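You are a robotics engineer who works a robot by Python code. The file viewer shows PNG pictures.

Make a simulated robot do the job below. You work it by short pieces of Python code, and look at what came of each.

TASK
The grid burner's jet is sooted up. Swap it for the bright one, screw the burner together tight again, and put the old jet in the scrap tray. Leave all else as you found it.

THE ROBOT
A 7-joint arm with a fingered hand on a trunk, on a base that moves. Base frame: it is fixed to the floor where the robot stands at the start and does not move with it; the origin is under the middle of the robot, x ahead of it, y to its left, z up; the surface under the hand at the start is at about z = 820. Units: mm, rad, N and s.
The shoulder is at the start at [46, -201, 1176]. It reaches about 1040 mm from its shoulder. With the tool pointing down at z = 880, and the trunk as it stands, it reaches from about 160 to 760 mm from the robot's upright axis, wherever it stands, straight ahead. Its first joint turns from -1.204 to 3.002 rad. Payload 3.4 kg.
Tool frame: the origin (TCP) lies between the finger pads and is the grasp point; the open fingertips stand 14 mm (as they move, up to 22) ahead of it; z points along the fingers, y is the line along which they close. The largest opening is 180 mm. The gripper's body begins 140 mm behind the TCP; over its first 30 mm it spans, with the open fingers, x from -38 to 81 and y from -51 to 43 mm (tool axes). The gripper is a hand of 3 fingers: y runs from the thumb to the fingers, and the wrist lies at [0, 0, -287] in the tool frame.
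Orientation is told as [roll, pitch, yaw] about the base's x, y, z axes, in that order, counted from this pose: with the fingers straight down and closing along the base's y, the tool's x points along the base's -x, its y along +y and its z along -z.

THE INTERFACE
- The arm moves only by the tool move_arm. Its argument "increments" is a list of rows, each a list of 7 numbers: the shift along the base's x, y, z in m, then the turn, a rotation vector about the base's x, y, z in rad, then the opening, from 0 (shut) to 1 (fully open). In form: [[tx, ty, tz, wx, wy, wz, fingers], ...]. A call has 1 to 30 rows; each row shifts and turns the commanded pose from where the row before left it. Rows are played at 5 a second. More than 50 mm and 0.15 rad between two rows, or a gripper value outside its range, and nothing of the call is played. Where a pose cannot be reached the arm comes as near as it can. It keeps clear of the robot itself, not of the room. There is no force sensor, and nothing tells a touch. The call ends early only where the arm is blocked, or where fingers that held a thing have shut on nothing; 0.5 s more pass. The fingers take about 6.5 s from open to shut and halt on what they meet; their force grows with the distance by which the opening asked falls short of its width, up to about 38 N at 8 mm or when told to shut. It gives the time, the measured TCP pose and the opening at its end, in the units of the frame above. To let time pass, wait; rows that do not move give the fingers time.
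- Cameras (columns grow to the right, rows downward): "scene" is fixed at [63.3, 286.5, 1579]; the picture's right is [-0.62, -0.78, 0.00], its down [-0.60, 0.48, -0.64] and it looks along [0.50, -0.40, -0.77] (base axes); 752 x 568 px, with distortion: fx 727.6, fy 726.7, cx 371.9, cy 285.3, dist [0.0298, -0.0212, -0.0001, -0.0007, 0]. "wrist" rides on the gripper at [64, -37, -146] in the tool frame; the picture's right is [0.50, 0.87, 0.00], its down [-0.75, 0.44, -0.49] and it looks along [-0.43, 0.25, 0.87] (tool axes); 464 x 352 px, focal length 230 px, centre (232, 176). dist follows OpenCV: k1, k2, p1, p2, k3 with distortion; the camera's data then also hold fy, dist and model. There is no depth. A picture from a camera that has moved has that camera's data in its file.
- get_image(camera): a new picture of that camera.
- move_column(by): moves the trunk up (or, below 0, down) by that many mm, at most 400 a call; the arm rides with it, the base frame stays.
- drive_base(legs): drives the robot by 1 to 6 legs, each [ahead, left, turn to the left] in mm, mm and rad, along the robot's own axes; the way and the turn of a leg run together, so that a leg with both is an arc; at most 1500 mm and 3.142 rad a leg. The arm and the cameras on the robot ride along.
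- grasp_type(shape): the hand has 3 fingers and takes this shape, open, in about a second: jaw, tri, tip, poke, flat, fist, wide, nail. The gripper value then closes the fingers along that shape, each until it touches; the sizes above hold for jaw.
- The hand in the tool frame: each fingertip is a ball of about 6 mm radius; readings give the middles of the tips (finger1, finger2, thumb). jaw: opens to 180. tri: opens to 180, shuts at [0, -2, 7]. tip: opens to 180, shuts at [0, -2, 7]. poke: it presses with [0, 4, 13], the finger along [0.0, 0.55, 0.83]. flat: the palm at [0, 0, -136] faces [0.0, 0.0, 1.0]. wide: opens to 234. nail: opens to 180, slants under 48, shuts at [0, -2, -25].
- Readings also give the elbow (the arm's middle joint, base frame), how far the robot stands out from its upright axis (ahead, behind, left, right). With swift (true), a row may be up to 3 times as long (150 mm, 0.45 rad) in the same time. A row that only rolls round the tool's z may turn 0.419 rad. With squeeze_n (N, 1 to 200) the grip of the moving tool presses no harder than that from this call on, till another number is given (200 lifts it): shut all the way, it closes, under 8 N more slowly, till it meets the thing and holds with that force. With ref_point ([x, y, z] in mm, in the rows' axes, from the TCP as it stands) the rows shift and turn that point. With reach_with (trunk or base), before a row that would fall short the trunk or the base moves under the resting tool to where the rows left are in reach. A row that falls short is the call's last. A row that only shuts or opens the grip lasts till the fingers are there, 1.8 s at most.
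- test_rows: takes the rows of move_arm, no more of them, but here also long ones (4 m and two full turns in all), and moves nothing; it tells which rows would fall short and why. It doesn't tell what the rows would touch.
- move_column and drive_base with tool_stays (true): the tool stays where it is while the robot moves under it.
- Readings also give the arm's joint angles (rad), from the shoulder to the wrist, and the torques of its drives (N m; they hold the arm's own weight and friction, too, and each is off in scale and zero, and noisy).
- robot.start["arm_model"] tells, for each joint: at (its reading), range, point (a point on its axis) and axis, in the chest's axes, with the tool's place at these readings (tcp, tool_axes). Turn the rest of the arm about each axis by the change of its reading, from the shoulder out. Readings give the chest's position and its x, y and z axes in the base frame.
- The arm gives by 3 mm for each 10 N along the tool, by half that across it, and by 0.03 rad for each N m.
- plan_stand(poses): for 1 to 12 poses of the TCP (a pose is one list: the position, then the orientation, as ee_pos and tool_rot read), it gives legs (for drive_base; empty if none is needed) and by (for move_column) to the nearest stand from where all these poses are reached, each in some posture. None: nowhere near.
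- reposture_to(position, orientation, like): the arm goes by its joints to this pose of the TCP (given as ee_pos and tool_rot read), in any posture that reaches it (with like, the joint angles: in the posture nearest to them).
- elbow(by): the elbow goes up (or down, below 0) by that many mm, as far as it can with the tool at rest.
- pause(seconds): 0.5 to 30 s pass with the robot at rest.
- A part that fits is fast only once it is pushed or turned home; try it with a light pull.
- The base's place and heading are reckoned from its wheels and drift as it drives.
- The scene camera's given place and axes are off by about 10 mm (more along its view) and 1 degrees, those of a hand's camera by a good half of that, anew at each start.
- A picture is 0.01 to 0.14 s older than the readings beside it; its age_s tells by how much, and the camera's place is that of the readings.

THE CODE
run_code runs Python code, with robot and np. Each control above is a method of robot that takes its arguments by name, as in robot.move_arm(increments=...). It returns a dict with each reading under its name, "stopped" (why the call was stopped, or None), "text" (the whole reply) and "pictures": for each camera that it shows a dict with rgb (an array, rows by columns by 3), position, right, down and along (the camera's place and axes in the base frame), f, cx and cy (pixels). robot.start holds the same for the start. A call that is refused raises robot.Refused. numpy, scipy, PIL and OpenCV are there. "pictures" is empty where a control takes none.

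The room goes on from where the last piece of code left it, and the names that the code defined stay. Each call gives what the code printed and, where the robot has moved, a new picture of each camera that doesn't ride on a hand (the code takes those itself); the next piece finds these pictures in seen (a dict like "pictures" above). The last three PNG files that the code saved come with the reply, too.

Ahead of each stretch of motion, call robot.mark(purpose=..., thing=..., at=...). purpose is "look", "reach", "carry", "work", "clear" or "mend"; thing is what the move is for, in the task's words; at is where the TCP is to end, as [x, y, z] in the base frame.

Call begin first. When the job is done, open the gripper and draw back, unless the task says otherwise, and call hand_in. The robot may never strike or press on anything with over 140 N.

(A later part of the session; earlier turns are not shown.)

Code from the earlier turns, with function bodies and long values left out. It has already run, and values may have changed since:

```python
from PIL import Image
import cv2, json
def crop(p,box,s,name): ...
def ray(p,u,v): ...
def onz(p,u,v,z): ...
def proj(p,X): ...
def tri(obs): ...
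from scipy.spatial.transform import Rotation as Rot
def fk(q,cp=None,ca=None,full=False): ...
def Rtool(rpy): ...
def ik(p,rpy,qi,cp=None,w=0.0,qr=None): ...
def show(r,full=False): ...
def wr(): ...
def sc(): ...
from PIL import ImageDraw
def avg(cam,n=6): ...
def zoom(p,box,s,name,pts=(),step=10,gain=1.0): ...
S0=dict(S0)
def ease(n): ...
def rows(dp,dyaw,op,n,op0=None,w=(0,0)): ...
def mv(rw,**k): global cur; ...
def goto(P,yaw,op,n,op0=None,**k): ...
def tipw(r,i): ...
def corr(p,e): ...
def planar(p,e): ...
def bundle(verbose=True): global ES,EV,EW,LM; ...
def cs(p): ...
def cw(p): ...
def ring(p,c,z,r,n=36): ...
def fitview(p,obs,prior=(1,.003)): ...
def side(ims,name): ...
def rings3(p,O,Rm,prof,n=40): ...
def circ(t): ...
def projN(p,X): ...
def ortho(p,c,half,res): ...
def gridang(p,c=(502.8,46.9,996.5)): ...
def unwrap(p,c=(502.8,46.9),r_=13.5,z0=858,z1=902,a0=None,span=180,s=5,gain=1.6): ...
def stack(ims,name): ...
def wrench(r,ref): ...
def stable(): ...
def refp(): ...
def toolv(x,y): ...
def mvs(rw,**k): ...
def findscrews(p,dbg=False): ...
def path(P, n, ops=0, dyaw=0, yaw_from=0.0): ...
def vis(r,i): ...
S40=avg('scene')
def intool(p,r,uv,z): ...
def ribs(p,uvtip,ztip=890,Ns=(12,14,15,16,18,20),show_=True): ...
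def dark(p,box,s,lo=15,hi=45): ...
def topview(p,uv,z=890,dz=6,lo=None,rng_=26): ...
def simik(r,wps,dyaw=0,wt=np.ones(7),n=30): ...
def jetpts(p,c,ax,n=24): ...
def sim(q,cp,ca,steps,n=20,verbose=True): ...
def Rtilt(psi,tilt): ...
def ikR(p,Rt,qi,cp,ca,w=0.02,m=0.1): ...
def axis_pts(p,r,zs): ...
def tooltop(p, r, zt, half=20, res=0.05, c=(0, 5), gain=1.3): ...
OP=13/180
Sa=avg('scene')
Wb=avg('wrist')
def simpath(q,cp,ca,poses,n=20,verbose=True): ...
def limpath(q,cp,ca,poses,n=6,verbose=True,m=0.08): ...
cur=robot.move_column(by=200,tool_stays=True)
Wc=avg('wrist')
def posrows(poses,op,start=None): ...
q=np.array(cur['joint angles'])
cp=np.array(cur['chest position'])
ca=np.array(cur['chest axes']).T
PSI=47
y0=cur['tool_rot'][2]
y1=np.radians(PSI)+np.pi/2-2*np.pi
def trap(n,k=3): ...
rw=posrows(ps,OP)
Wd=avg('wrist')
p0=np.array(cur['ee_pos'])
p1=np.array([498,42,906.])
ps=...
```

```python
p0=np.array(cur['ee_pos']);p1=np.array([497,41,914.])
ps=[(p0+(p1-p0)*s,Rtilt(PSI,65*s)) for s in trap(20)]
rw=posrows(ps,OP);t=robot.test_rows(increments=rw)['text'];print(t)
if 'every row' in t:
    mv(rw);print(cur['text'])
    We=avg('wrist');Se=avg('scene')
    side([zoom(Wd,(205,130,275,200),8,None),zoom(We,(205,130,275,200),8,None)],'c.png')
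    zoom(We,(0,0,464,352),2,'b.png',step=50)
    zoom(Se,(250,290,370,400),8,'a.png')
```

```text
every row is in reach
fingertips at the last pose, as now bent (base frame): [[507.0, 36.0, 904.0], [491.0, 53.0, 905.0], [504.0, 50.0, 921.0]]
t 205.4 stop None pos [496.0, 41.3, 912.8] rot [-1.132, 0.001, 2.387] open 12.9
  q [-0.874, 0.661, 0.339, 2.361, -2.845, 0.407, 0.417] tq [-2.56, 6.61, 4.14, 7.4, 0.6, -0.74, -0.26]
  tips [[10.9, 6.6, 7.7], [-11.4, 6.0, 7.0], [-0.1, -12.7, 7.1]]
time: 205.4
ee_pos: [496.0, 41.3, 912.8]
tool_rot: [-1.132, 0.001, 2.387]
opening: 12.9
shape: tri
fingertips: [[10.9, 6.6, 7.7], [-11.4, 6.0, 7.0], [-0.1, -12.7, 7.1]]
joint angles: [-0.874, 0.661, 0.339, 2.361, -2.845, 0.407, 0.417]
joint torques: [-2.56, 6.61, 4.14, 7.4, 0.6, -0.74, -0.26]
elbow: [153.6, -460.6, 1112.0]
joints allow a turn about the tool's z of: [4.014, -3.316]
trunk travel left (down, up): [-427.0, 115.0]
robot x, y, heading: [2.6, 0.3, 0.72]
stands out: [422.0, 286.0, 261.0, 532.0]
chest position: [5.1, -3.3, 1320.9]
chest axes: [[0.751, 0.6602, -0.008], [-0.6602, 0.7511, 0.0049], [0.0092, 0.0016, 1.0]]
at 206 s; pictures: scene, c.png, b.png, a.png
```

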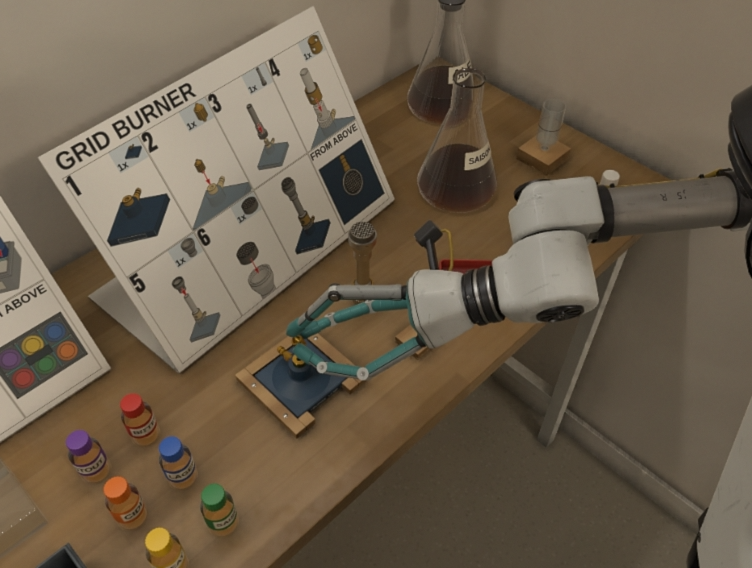

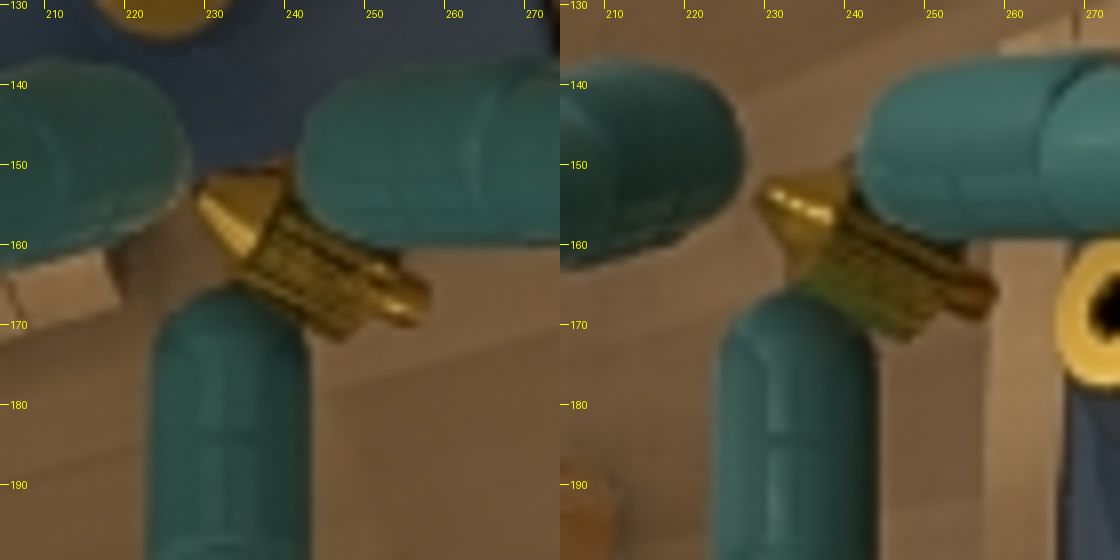

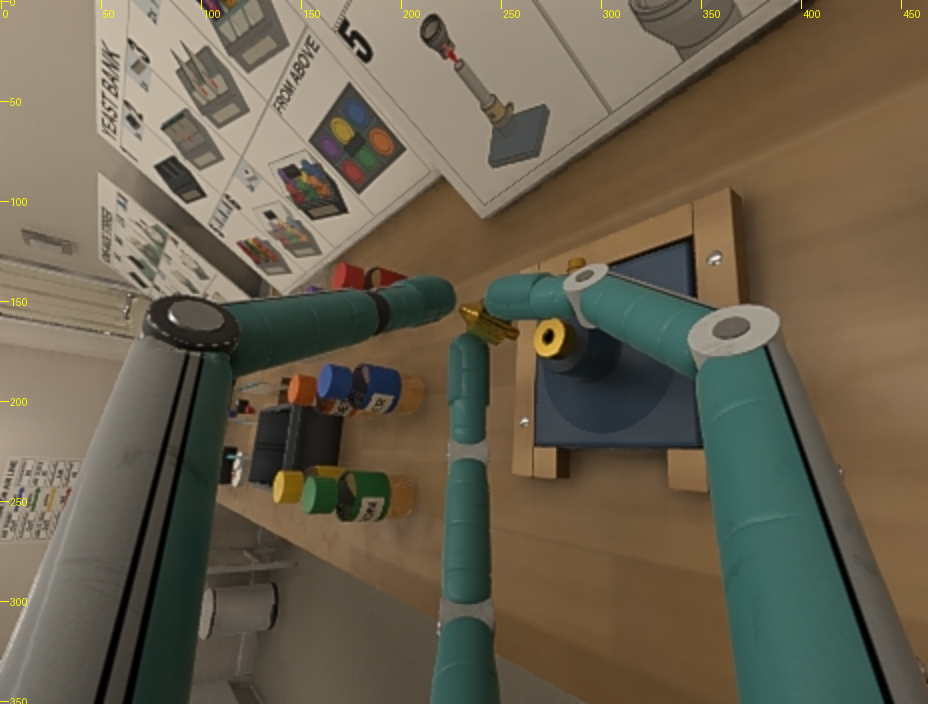

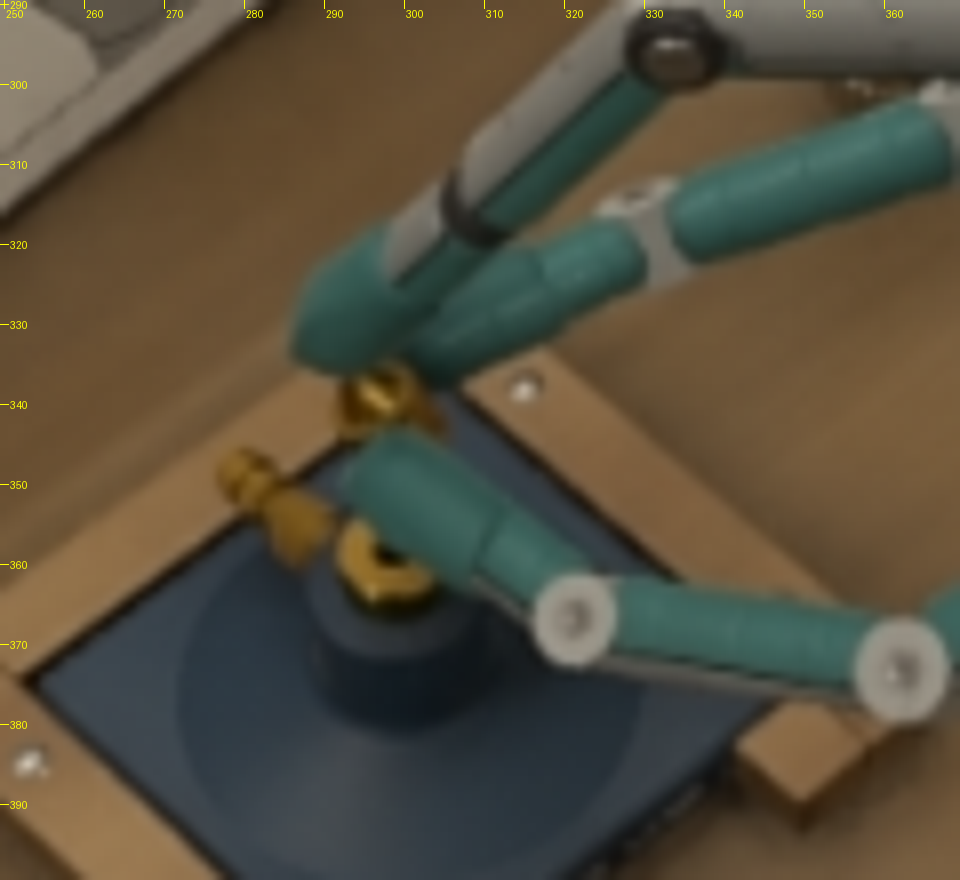

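```python
print('table edge',onz(cs(S0),683,189,824.5).round(),onz(cs(S0),272,566,824.5).round())
p0=np.array(cur['ee_pos']);p1=np.array([498,42,903.])
ps=[(p0+(p1-p0)*s,Rtilt(PSI,65+25*s)) for s in trap(10)]
rw=posrows(ps,OP);t=robot.test_rows(increments=rw)['text'];print(t)
Re=cur
if 'every row' in t:
    mv(rw);print(cur['elbow'])
    Wf=avg('wrist');Sf=avg('scene');Rf=cur
    side([zoom(We,(215,130,295,200),7,None),zoom(Wf,(215,130,295,200),7,None)],'c.png')
    zoom(Wf,(0,0,464,352),2,'b.png',step=50)
    zoom(Sf,(260,310,340,390),10,'a.png')
```

```text
table edge [ 421. -619.  824.] [334. 204. 824.]
every row is in reach
fingertips at the last pose, as now bent (base frame): [[511.0, 40.0, 897.0], [495.0, 55.0, 896.0], [503.0, 47.0, 916.0]]
t 208.1 stop None pos [499.4, 42.5, 903.6] rot [-1.569, -0.004, 2.388] open 13.1
  q [-0.799, 0.51, 0.161, 1.976, -2.714, -0.375, 0.072] tq [-4.16, 6.33, 3.33, 8.39, 0.85, -0.8, -0.26]
  tips [[10.9, 6.6, 7.7], [-11.4, 6.0, 7.0], [-0.1, -12.7, 7.1]]
[109.6, -424.3, 1068.1]
at 208 s; pictures: scene, c.png, b.png, a.png
```

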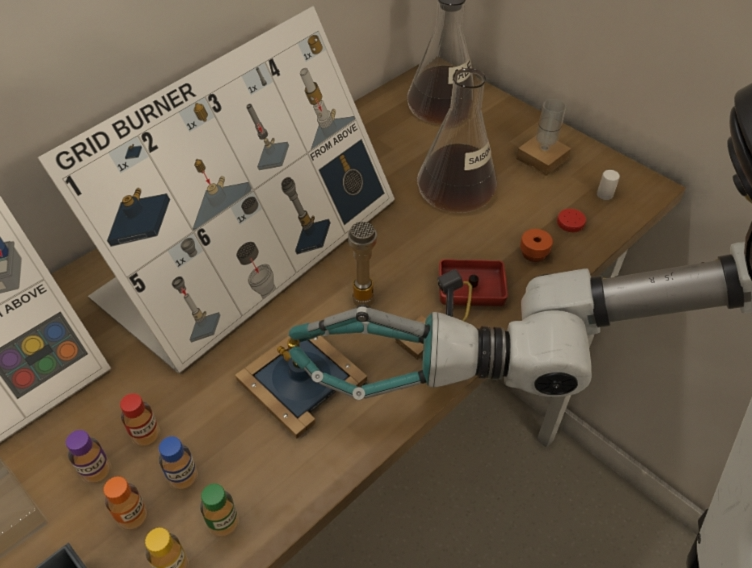

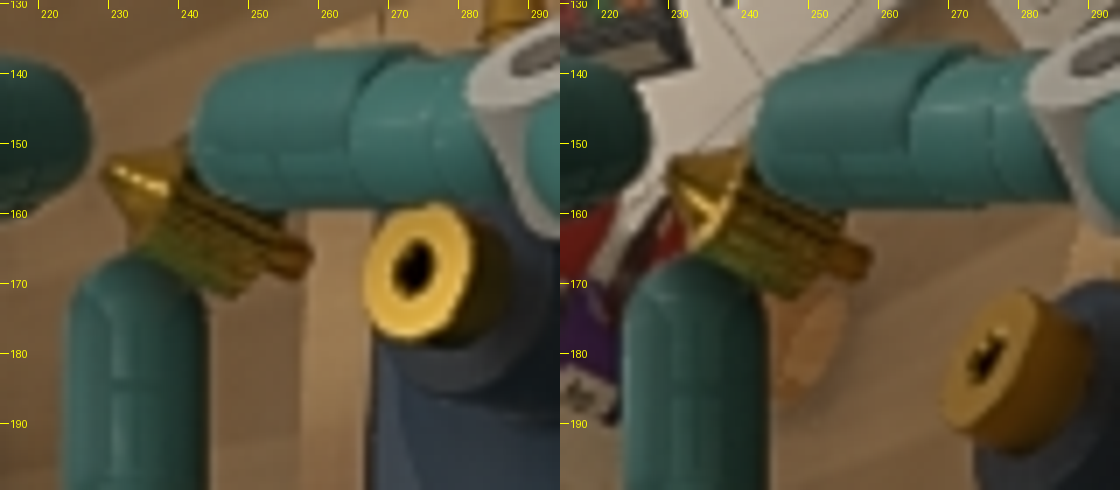

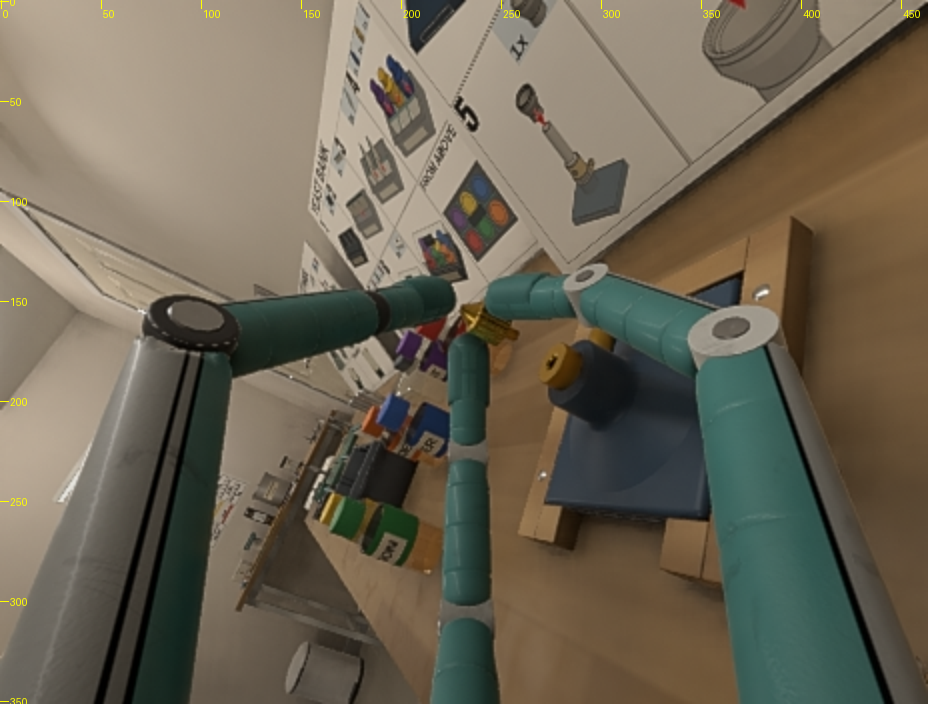

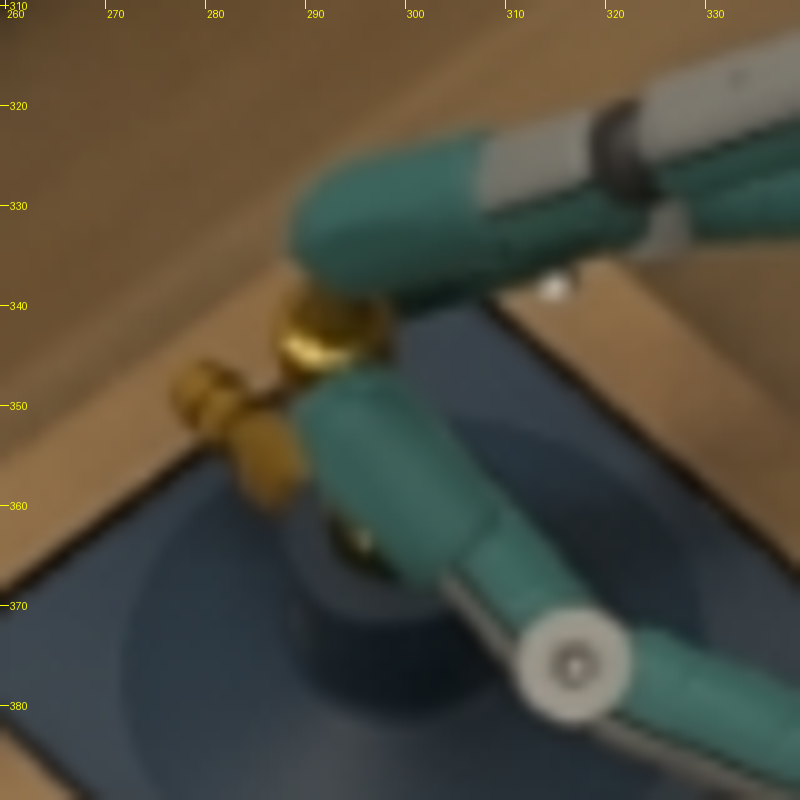

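```python
def vview(cam,img,H,zr=(-12,48),half=16,res=0.07,gain=1.5,grid=True):
    # the picture laid on the upright plane through H that faces the camera
    d=np.array(H,float)-cam['position'];el=np.degrees(np.arctan2(-d[2],np.linalg.norm(d[:2])));d[2]=0;d/=np.linalg.norm(d);r=np.array([d[1],-d[0],0])
    a,b=np.meshgrid(np.arange(-half,half,res),np.arange(zr[1],zr[0],-res))
    P=np.array(H)+a[...,None]*r+b[...,None]*np.array([0,0,1.]);uv=projN(cam,P).astype(np.float32)
    A=cv2.remap(img,uv[...,0],uv[...,1],cv2.INTER_CUBIC);I=Image.fromarray((255*(A/255.)**(1/gain)).astype(np.uint8));D=ImageDraw.Draw(I)
    if grid:
      for k in range(-30,31,5):
        for m in range(-40,160,5):
            x=(k+half)/res;y=(zr[1]-m)/res;D.ellipse([x-1,y-1,x+1,y+1],fill='red' if k==0 else 'cyan')
            if k==0:D.text((2,y-5),str(m),fill='yellow')
        D.text(((k+half)/res+2,2),str(k),fill='yellow')
    print('right',r.round(3),'elev',round(el,1))
    return I
def darkc(p,u,v,r=3.5):
    g=p['rgb'].astype(float).sum(2);Y,X=np.mgrid[:g.shape[0],:g.shape[1]]
    for k in range(4):
        m=(X-u)**2+(Y-v)**2<r*r;t=(g[m].min()+np.percentile(g[m],85))/2;w=np.clip(t-g,0,None)*m;u,v=(w*X).sum()/w.sum(),(w*Y).sum()/w.sum()
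    return u,v
hs=darkc(Sa,298.7,358.5);hw=darkc(Wf,275.3,180.7);he=darkc(We,273.8,168);print(hs,hw,he)
Hs=onz(cs(Sa),*hs,872);Hw=onz(cw(Wf),*hw,872);print(Hs,Hw,onz(cw(We),*he,872))
print(tri([(cs(Sa),*hs),(cw(Wf),*hw)]))
Hw=tri([(cs(Sa),*hs),(cw(Wf),*hw)])[0];o,d=ray(cw(Wf),*hw);Hw=o+d*((Hw-o)@d)
side([vview(cs(Sa),Sa['rgb'],Hs),vview(cs(Sf),Sf['rgb'],Hs),vview(cw(Wf),Wf['rgb'],Hw)],'a.png')
```

```text
(np.float64(299.0173913043478), np.float64(358.4946291560102)) (np.float64(275.4673305558378), np.float64(181.16395691494768)) (np.float64(273.89847094801223), np.float64(167.95657492354744))
[501.51051268  48.53892321 872.        ] [496.43675612  36.89437515 872.        ] [499.53286778  44.32118234 872.        ]
(array([502. ,  47.6, 867.9]), [1.8, 1.8])
right [-0.485 -0.874  0.   ] elev 54.7
right [-0.485 -0.874  0.   ] elev 54.7
right [ 0.936 -0.352  0.   ] elev 23.9
at 208 s; pictures: a.png
```

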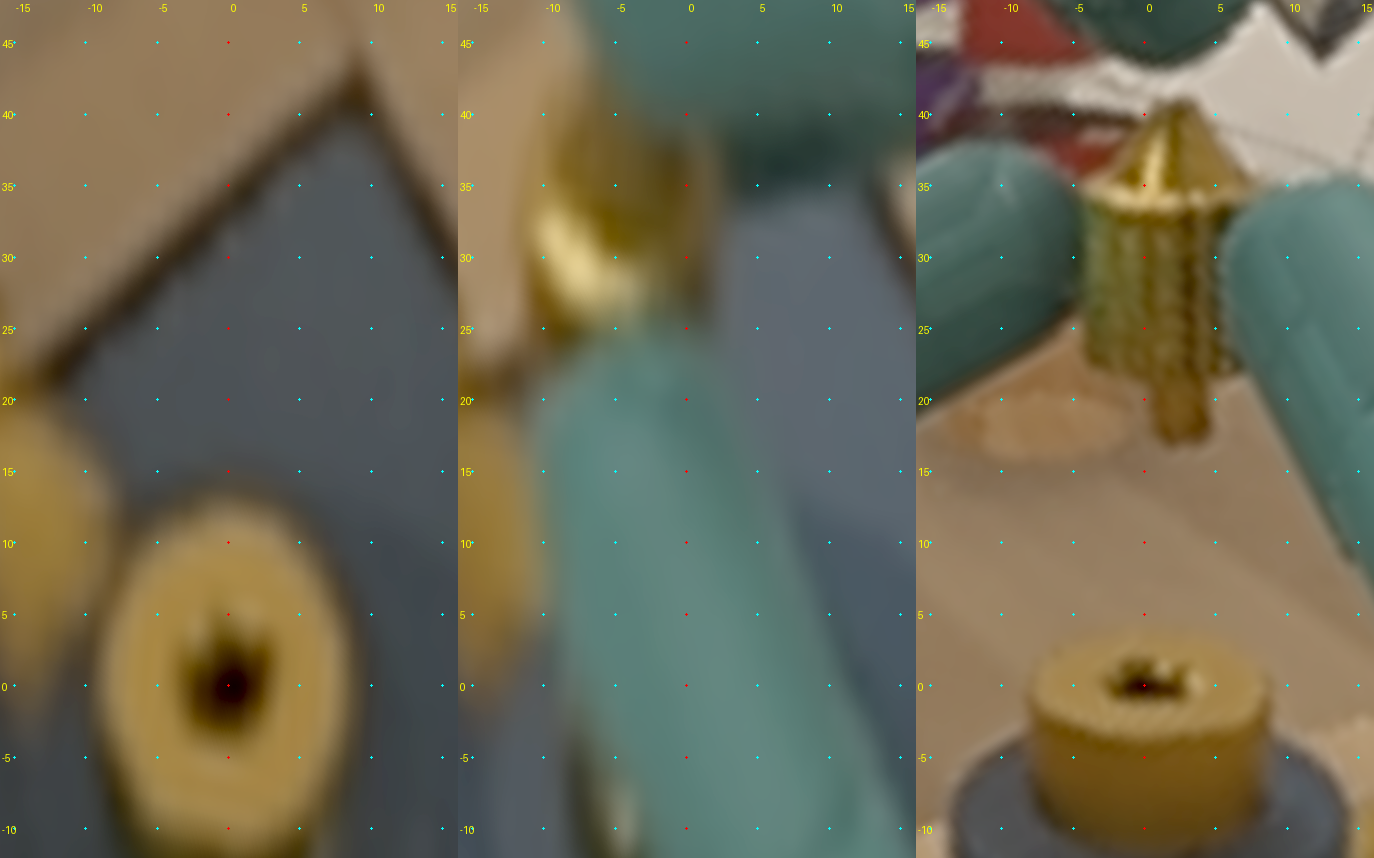

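```python
mv(rows([-3.4,-3.0,-12],0,OP*180,6))
def both(zr=(-12,36),res=0.06):
    W=avg('wrist');S=avg('scene')
    return W,S
Wg,Sg=both();Rg=cur
side([zoom(Wg,(215,130,295,200),9,None),zoom(Sg,(270,320,340,390),9,None)],'c.png')
```

```text
t 209.8 stop None pos [495.4, 39.2, 891.9] rot [-1.569, -0.004, 2.389] open 11.5
  q [-0.787, 0.579, 0.072, 1.909, -2.538, -0.469, -0.087] tq [-3.08, 6.91, 3.2, 7.82, 0.76, -0.94, -0.27]
  tips [[10.9, 6.6, 7.7], [-11.3, 6.3, 8.2], [-0.1, -12.7, 7.1]]
at 210 s; pictures: scene, c.png
```

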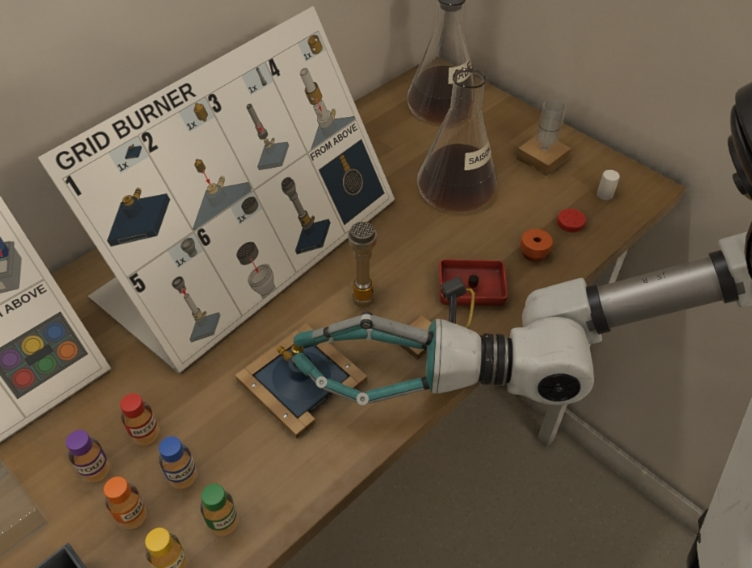

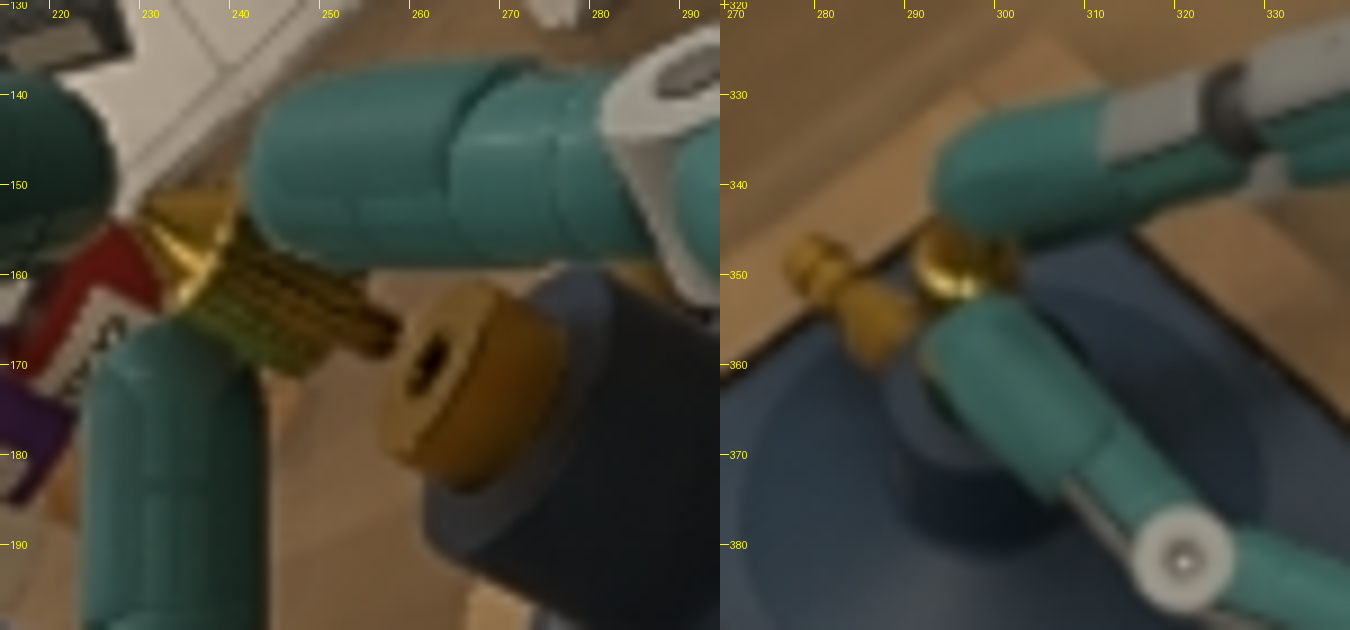

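```python
def wview(W,uv,**k):
    o,d=ray(cw(W),*uv);H=o+d*(np.linalg.norm(Hw[:2]-o[:2])/np.linalg.norm(d[:2]));print('H',H.round(1))
    return vview(cw(W),W['rgb'],H,**k)
hg=darkc(Wg,262,170);print(hg)
K=dict(zr=(-12,36),half=13,res=0.055)
side([vview(cs(Sg),Sg['rgb'],Hs,**K),vview(cs(S40),S40['rgb'],Hs,**K),wview(Wg,hg,**K)],'a.png')
zoom(Se,(280,322,320,362),20,'b.png',gain=1.4,step=5)
```

```text
(np.float64(262.4534005037783), np.float64(169.90579345088162))
right [-0.485 -0.874  0.   ] elev 54.7
right [-0.485 -0.874  0.   ] elev 54.7
H [501.   47.5 867.2]
right [ 0.928 -0.372  0.   ] elev 19.9
at 210 s; pictures: a.png, b.png
```

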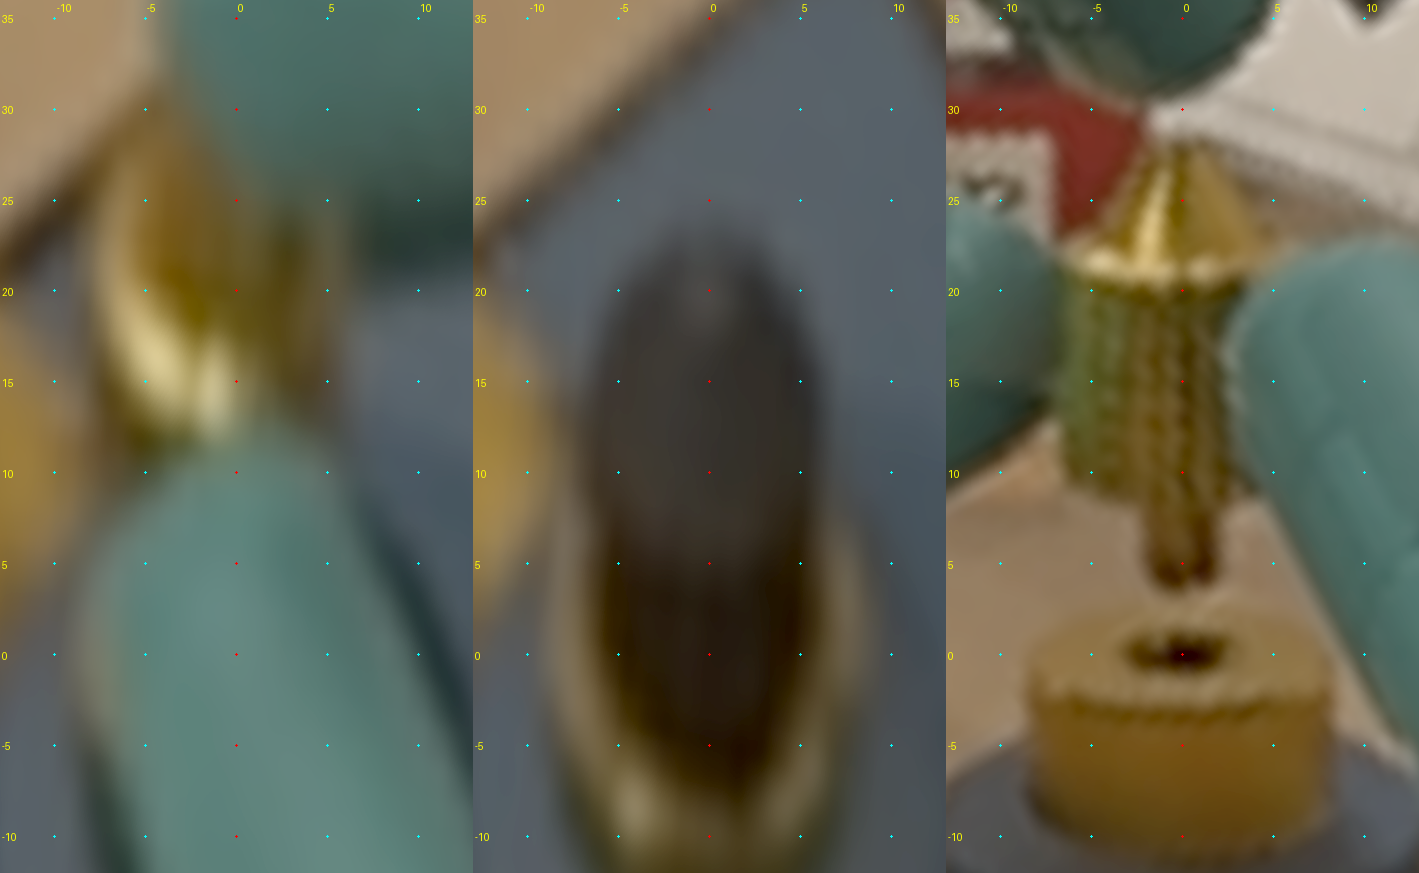

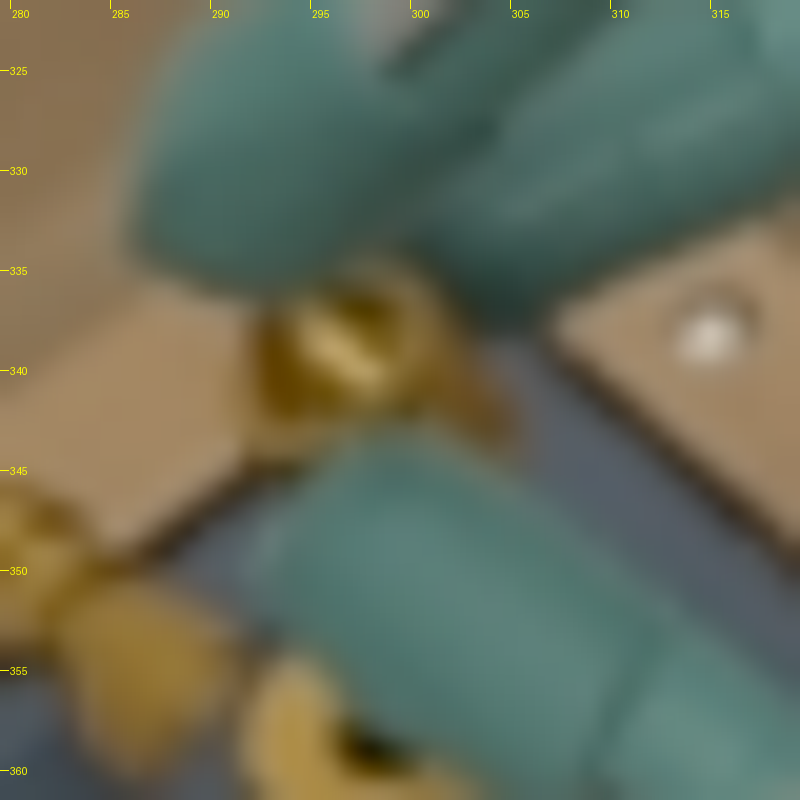

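```python
REF=cur
mv([[-0.00025,-0.0006,-0.0012,0,0,0,OP]]+[[0,0,-0.0011,0,0,0,OP]]*4)
Wh,Sh=both();Rh=cur
print(wrench(cur,REF))
def wfix(W,**k):
    # seen from the camera's place in Wg, so that the hand stays put in the picture
    o,d=ray(cw(Wg),*hg);H=o+d*(np.linalg.norm(Hw[:2]-o[:2])/np.linalg.norm(d[:2]))
    return vview(cw(Wg),W['rgb'],H,**k)
side([vview(cs(Sh),Sh['rgb'],Hs,**K),wfix(Wg,**K),wfix(Wh,**K)],'a.png')
```

```text
t 211.0 stop None pos [494.7, 39.0, 885.1] rot [-1.569, -0.003, 2.388] open 12.5
  q [-0.778, 0.614, 0.03, 1.883, -2.466, -0.51, -0.145] tq [-3.45, 7.27, 3.27, 7.47, 0.58, -0.92, -0.17]
  tips [[10.9, 6.6, 7.7], [-10.5, 6.3, 6.7], [-0.1, -12.7, 7.1]]
[ 0.29 -1.89 -0.33  0.16 -0.02  0.83]
right [-0.485 -0.874  0.   ] elev 54.7
right [ 0.928 -0.372  0.   ] elev 19.9
right [ 0.928 -0.372  0.   ] elev 19.9
at 211 s; pictures: scene, a.png
```

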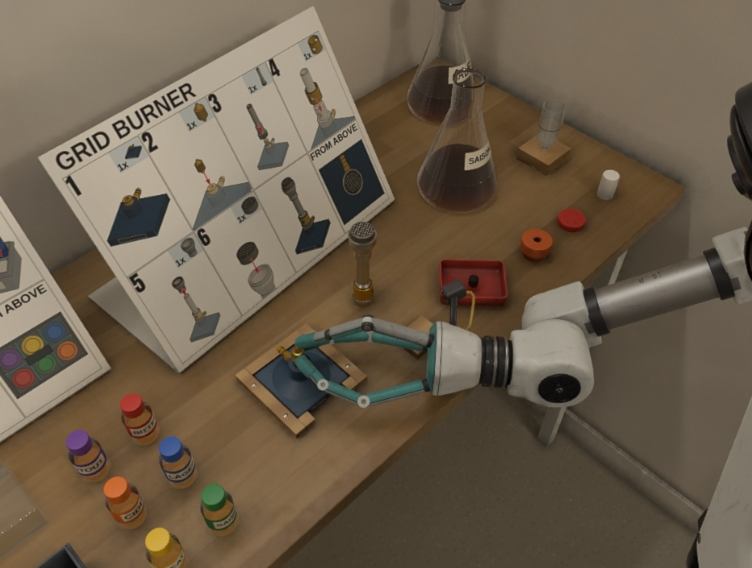

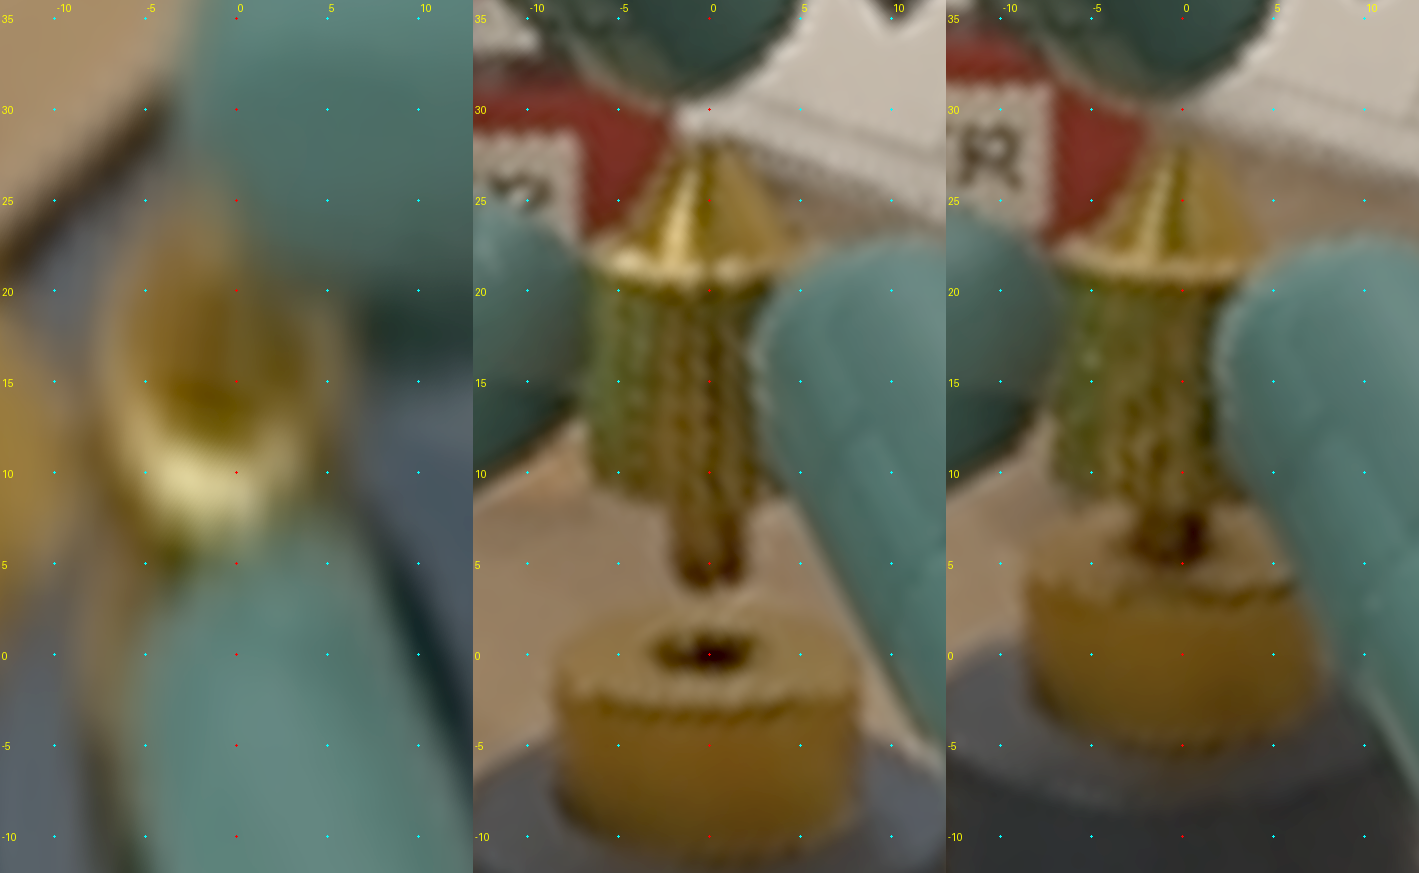

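```python
mv([[0,0,-0.0007,0,0,0,OP]]*3)
Wi,Si=both();Ri=cur
print(wrench(cur,REF))
side([vview(cs(Si),Si['rgb'],Hs,**K),wfix(Wh,**K),wfix(Wi,**K)],'a.png')
```

```text
t 211.9 stop None pos [494.0, 39.0, 884.2] rot [-1.569, -0.003, 2.389] open 12.9
  q [-0.775, 0.613, 0.024, 1.874, -2.47, -0.515, -0.143] tq [-2.91, 6.39, 3.37, 7.26, 0.6, -0.83, -0.18]
  tips [[12.3, 5.9, 6.7], [-10.5, 6.3, 6.7], [-0.1, -12.7, 7.1]]
[ 0.56  0.15 -1.61  0.33 -0.19  0.23]
right [-0.485 -0.874  0.   ] elev 54.7
right [ 0.928 -0.372  0.   ] elev 19.9
right [ 0.928 -0.372  0.   ] elev 19.9
at 212 s; pictures: scene, a.png
```

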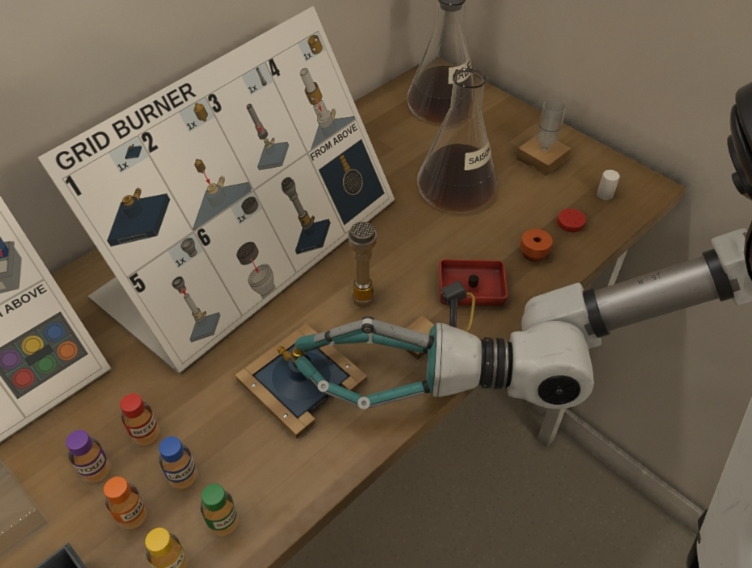

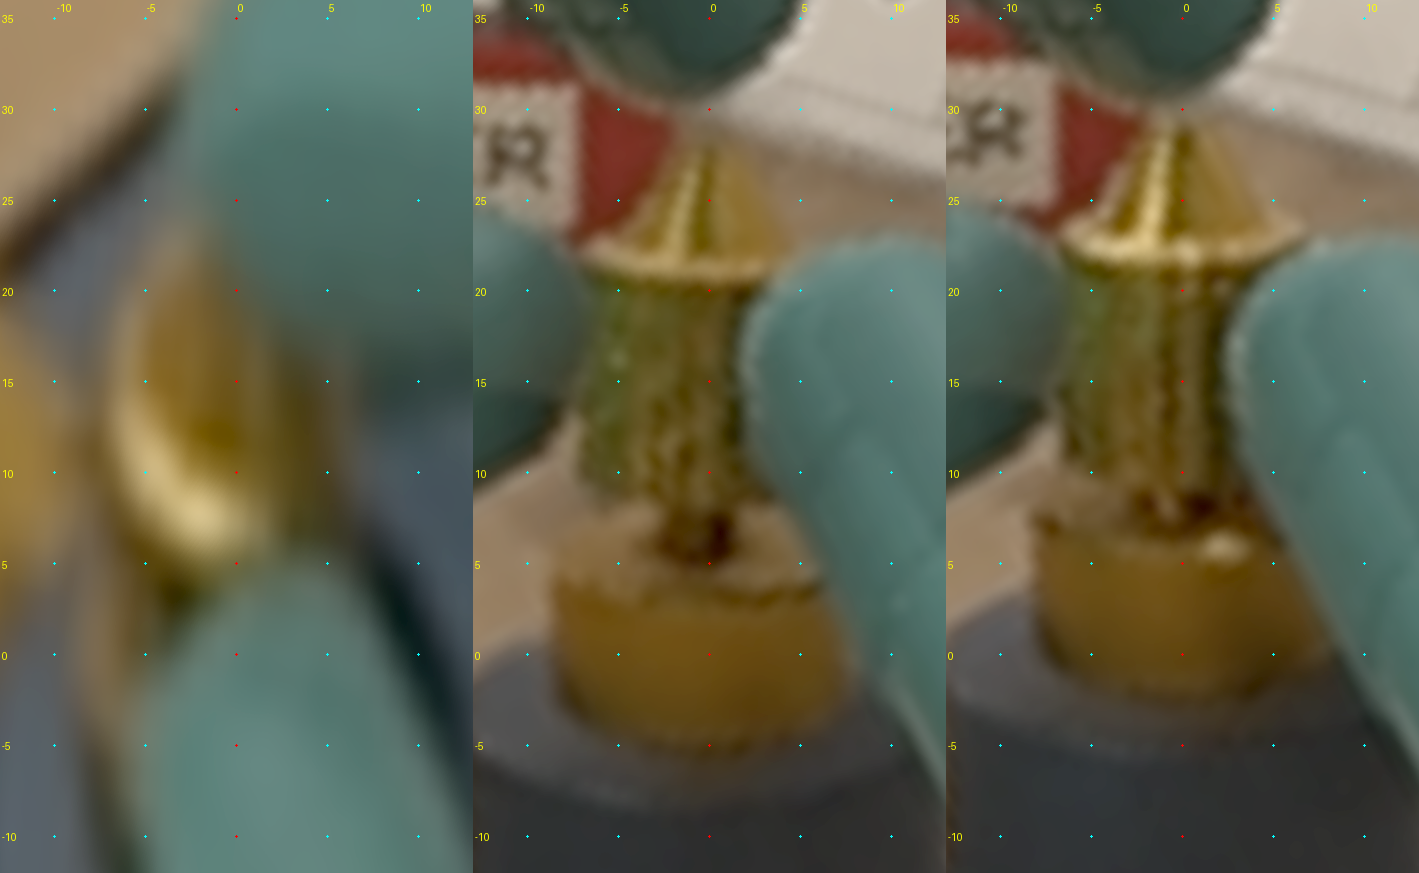

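```python
robot.mark(purpose='clear',thing='bright jet',at=[494,39,884])
mv([[0,0,0,0,0,0,22/180]])
Wj,Sj=both();Rj=cur
side([vview(cs(Sj),Sj['rgb'],Hs,**K),wfix(Wi,**K),wfix(Wj,**K)],'a.png')
```

```text
t 212.5 stop None pos [494.2, 38.9, 884.0] rot [-1.569, -0.003, 2.389] open 21.1
  q [-0.775, 0.613, 0.024, 1.874, -2.47, -0.515, -0.143] tq [-3.21, 6.67, 3.37, 7.43, 0.61, -0.78, -0.24]
  tips [[15.2, 7.9, 7.0], [-15.2, 9.0, 7.5], [-0.2, -16.4, 7.0]]
right [-0.485 -0.874  0.   ] elev 54.7
right [ 0.928 -0.372  0.   ] elev 19.9
right [ 0.928 -0.372  0.   ] elev 19.9
at 213 s; pictures: scene, a.png
```

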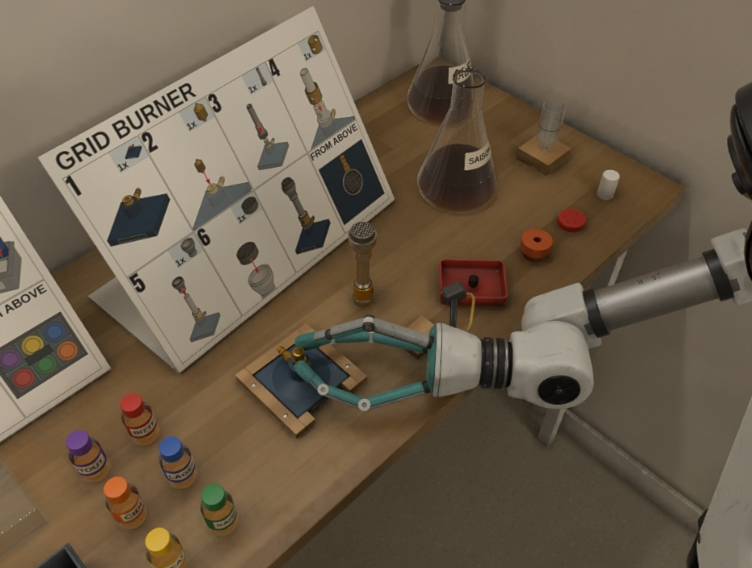

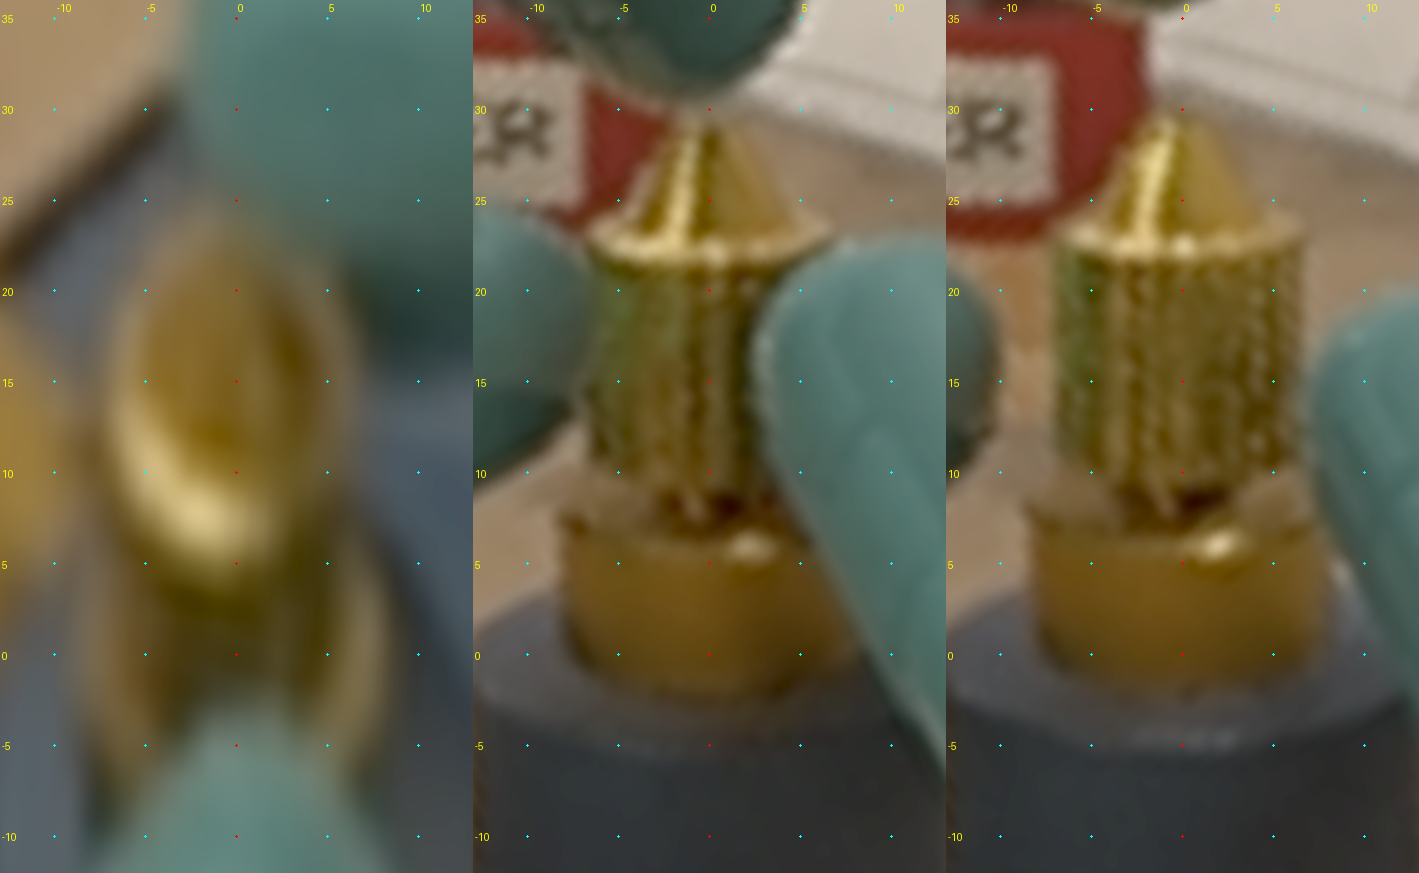

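```python
p0=np.array(cur['ee_pos'])
def Rz(a): return Rot.from_rotvec([0,0,a]).as_matrix()
def back(psi,roll,n=26):
    ps=[(p0+[-0.3*k,-0.3*k,h],Rtilt(PSI,90-t)) for k,(h,t) in enumerate([(3,0),(9,0),(16,0.5),(23,2)])]
    pa=ps[-1][0];p1=np.array([502,46.5,914.])
    for s in trap(n):
        r=np.clip((s-0.35)/0.65,0,1)
        ps.append((pa+(p1-pa)*s+[0,0,8*np.sin(np.pi*s**0.6)],Rtilt(PSI+(psi-PSI)*min(1,4*s),88*(1-s))@Rz(-roll*r)))
    return ps
for psi in (47,45,50):
    rw=posrows(back(psi,1.9),22/180);print(psi,np.linalg.norm(np.array(rw)[:,3:6],axis=1).max().round(3),robot.test_rows(increments=rw)['text'][:300])
q=np.array(cur['joint angles']);cp=np.array(cur['chest position']);ca=np.array(cur['chest axes']).T
_=limpath(q,cp,ca,back(47,1.9)[2::3],m=0.02)
```

```text
47 0.144 every row is in reach
fingertips at the last pose, as now bent (base frame): [[516.0, 58.0, 907.0], [505.0, 30.0, 906.0], [487.0, 54.0, 907.0]]
45 0.144 every row is in reach
fingertips at the last pose, as now bent (base frame): [[517.0, 57.0, 907.0], [504.0, 30.0, 906.0], [488.0, 54.0, 907.0]]
50 0.144 every row is in reach
fingertips at the last pose, as now bent (base frame): [[516.0, 58.0, 907.0], [506.0, 30.0, 906.0], [487.0, 53.0, 907.0]]
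[494.  38. 900.] z [ 0.68  0.73 -0.01] [-0.8   0.63  0.06  1.92 -2.44 -0.48 -0.15] e 0.0 sh [ 148. -139. 1320.] elb [ 145. -443. 1082.] wr [ 298. -172.  902.] ax6 [-0.72  0.68  0.15]
[494.  38. 910.] z [ 0.68  0.73 -0.08] [-0.85  0.62  0.12  2.01 -2.38 -0.34 -0.2 ] e 0.0 sh [ 148. -139. 1320.] elb [ 136. -450. 1091.] wr [ 298. -171.  935.] ax6 [-0.7   0.68  0.2 ]
[495.  39. 915.] z [ 0.66  0.71 -0.27] [-0.88  0.53  0.26  2.16 -2.3   0.02 -0.29] e 0.0 sh [ 148. -139. 1320.] elb [ 105. -444. 1087.] wr [ 306. -163.  991.] ax6 [-0.65  0.71  0.28]
[496.  40. 917.] z [ 0.61  0.65 -0.45] [-0.8   0.4   0.41  2.29 -2.35  0.49 -0.25] e 0.0 sh [ 148. -139. 1320.] elb [  81. -413. 1056.] wr [ 321. -147. 1047.] ax6 [-0.63  0.74  0.22]
[497.  42. 918.] z [ 0.53  0.57 -0.62] [-0.68  0.48  0.45  2.39 -2.46  0.88 -0.21] e 0.0 sh [ 148. -139. 1320.] elb [ 131. -408. 1044.] wr [ 343. -123. 1096.] ax6 [-0.72  0.69  0.02]
[498.  43. 917.] z [ 0.44  0.47 -0.76] [-0.54  0.75  0.37  2.4  -2.45  1.17 -0.31] e 0.0 sh [ 148. -139. 1320.] elb [ 237. -419. 1070.] wr [ 372.  -93. 1137.] ax6 [-0.84  0.52 -0.16]
[499.  44. 917.] z [ 0.33  0.35 -0.88] [-0.31  0.98  0.17  2.33 -2.32  1.37 -0.51] e 0.0 sh [ 148. -139. 1320.] elb [ 335. -404. 1111.] wr [ 405.  -57. 1169.] ax6 [-0.92  0.34 -0.21]
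[500.  45. 916.] z [ 0.2   0.22 -0.96] [ 0.02  1.05 -0.09  2.21 -2.18  1.55 -0.84] e 0.0 sh [ 148. -139. 1320.] elb [ 393. -366. 1126.] wr [ 442.  -17. 1190.] ax6 [-0.95  0.28 -0.14]
[501.  46. 915.] z [ 0.07  0.07 -1.  ] [ 0.29  1.   -0.29  2.05 -2.1   1.75 -1.24] e 0.0 sh [ 148. -139. 1320.] elb [ 426. -320. 1122.] wr [ 482.   25. 1200.] ax6 [-0.96  0.28 -0.05]
[502.  46. 914.] z [-0.  0. -1.] [ 0.4   0.97 -0.38  1.96 -2.07  1.84 -1.44] e 0.0 sh [ 148. -139. 1320.] elb [ 439. -296. 1120.] wr [ 502.   46. 1201.] ax6 [-0.96  0.29 -0.  ]
at 213 s; pictures: scene
```

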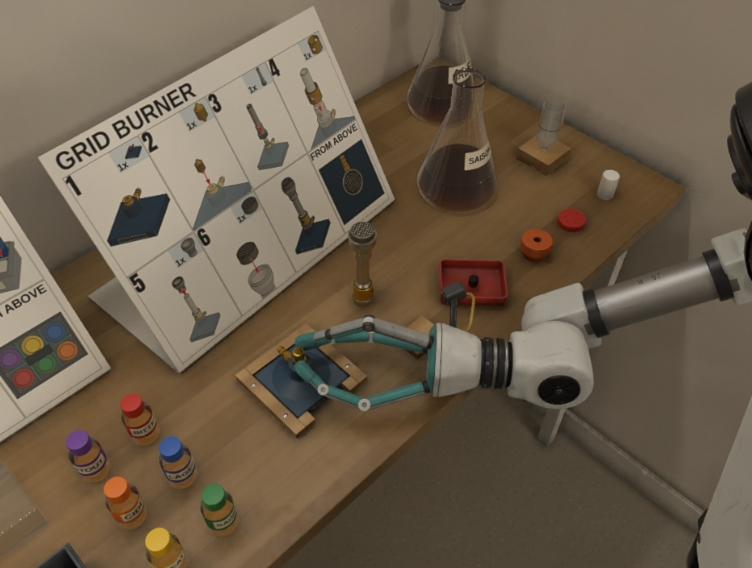

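```python
robot.mark(purpose='reach',thing='bright jet',at=[503,47,885])
mv(posrows(back(47,1.9),22/180));print(cur['text'])
Wk,Sk=both();Rk=cur
side([zoom(Wk,(195,110,275,200),8,None),zoom(Sk,(265,305,345,395),8,None)],'c.png')
```

```text
t 219.7 stop None pos [502.1, 48.5, 914.0] rot [-0.004, -0.004, -1.987] open 21.4
  q [0.443, 1.005, -0.456, 1.974, -2.03, 1.805, -1.408] tq [12.45, 11.26, 7.98, 4.62, 0.88, -0.1, -0.17]
  tips [[15.4, 9.2, 7.6], [-15.2, 9.0, 7.5], [-0.2, -16.4, 7.0]]
time: 219.7
ee_pos: [502.1, 48.5, 914.0]
tool_rot: [-0.004, -0.004, -1.987]
opening: 21.4
shape: tri
fingertips: [[15.4, 9.2, 7.6], [-15.2, 9.0, 7.5], [-0.2, -16.4, 7.0]]
joint angles: [0.443, 1.005, -0.456, 1.974, -2.03, 1.805, -1.408]
joint torques: [12.45, 11.26, 7.98, 4.62, 0.88, -0.1, -0.17]
elbow: [448.0, -300.2, 1137.0]
joints allow a turn about the tool's z of: [4.538, -1.571]
trunk travel left (down, up): [-427.0, 115.0]
robot x, y, heading: [2.6, 0.4, 0.72]
stands out: [499.0, 286.0, 261.0, 611.0]
chest position: [7.1, -2.3, 1322.1]
chest axes: [[0.751, 0.6602, -0.01], [-0.6602, 0.7511, 0.0052], [0.0109, 0.0027, 0.9999]]
at 220 s; pictures: scene, c.png
```

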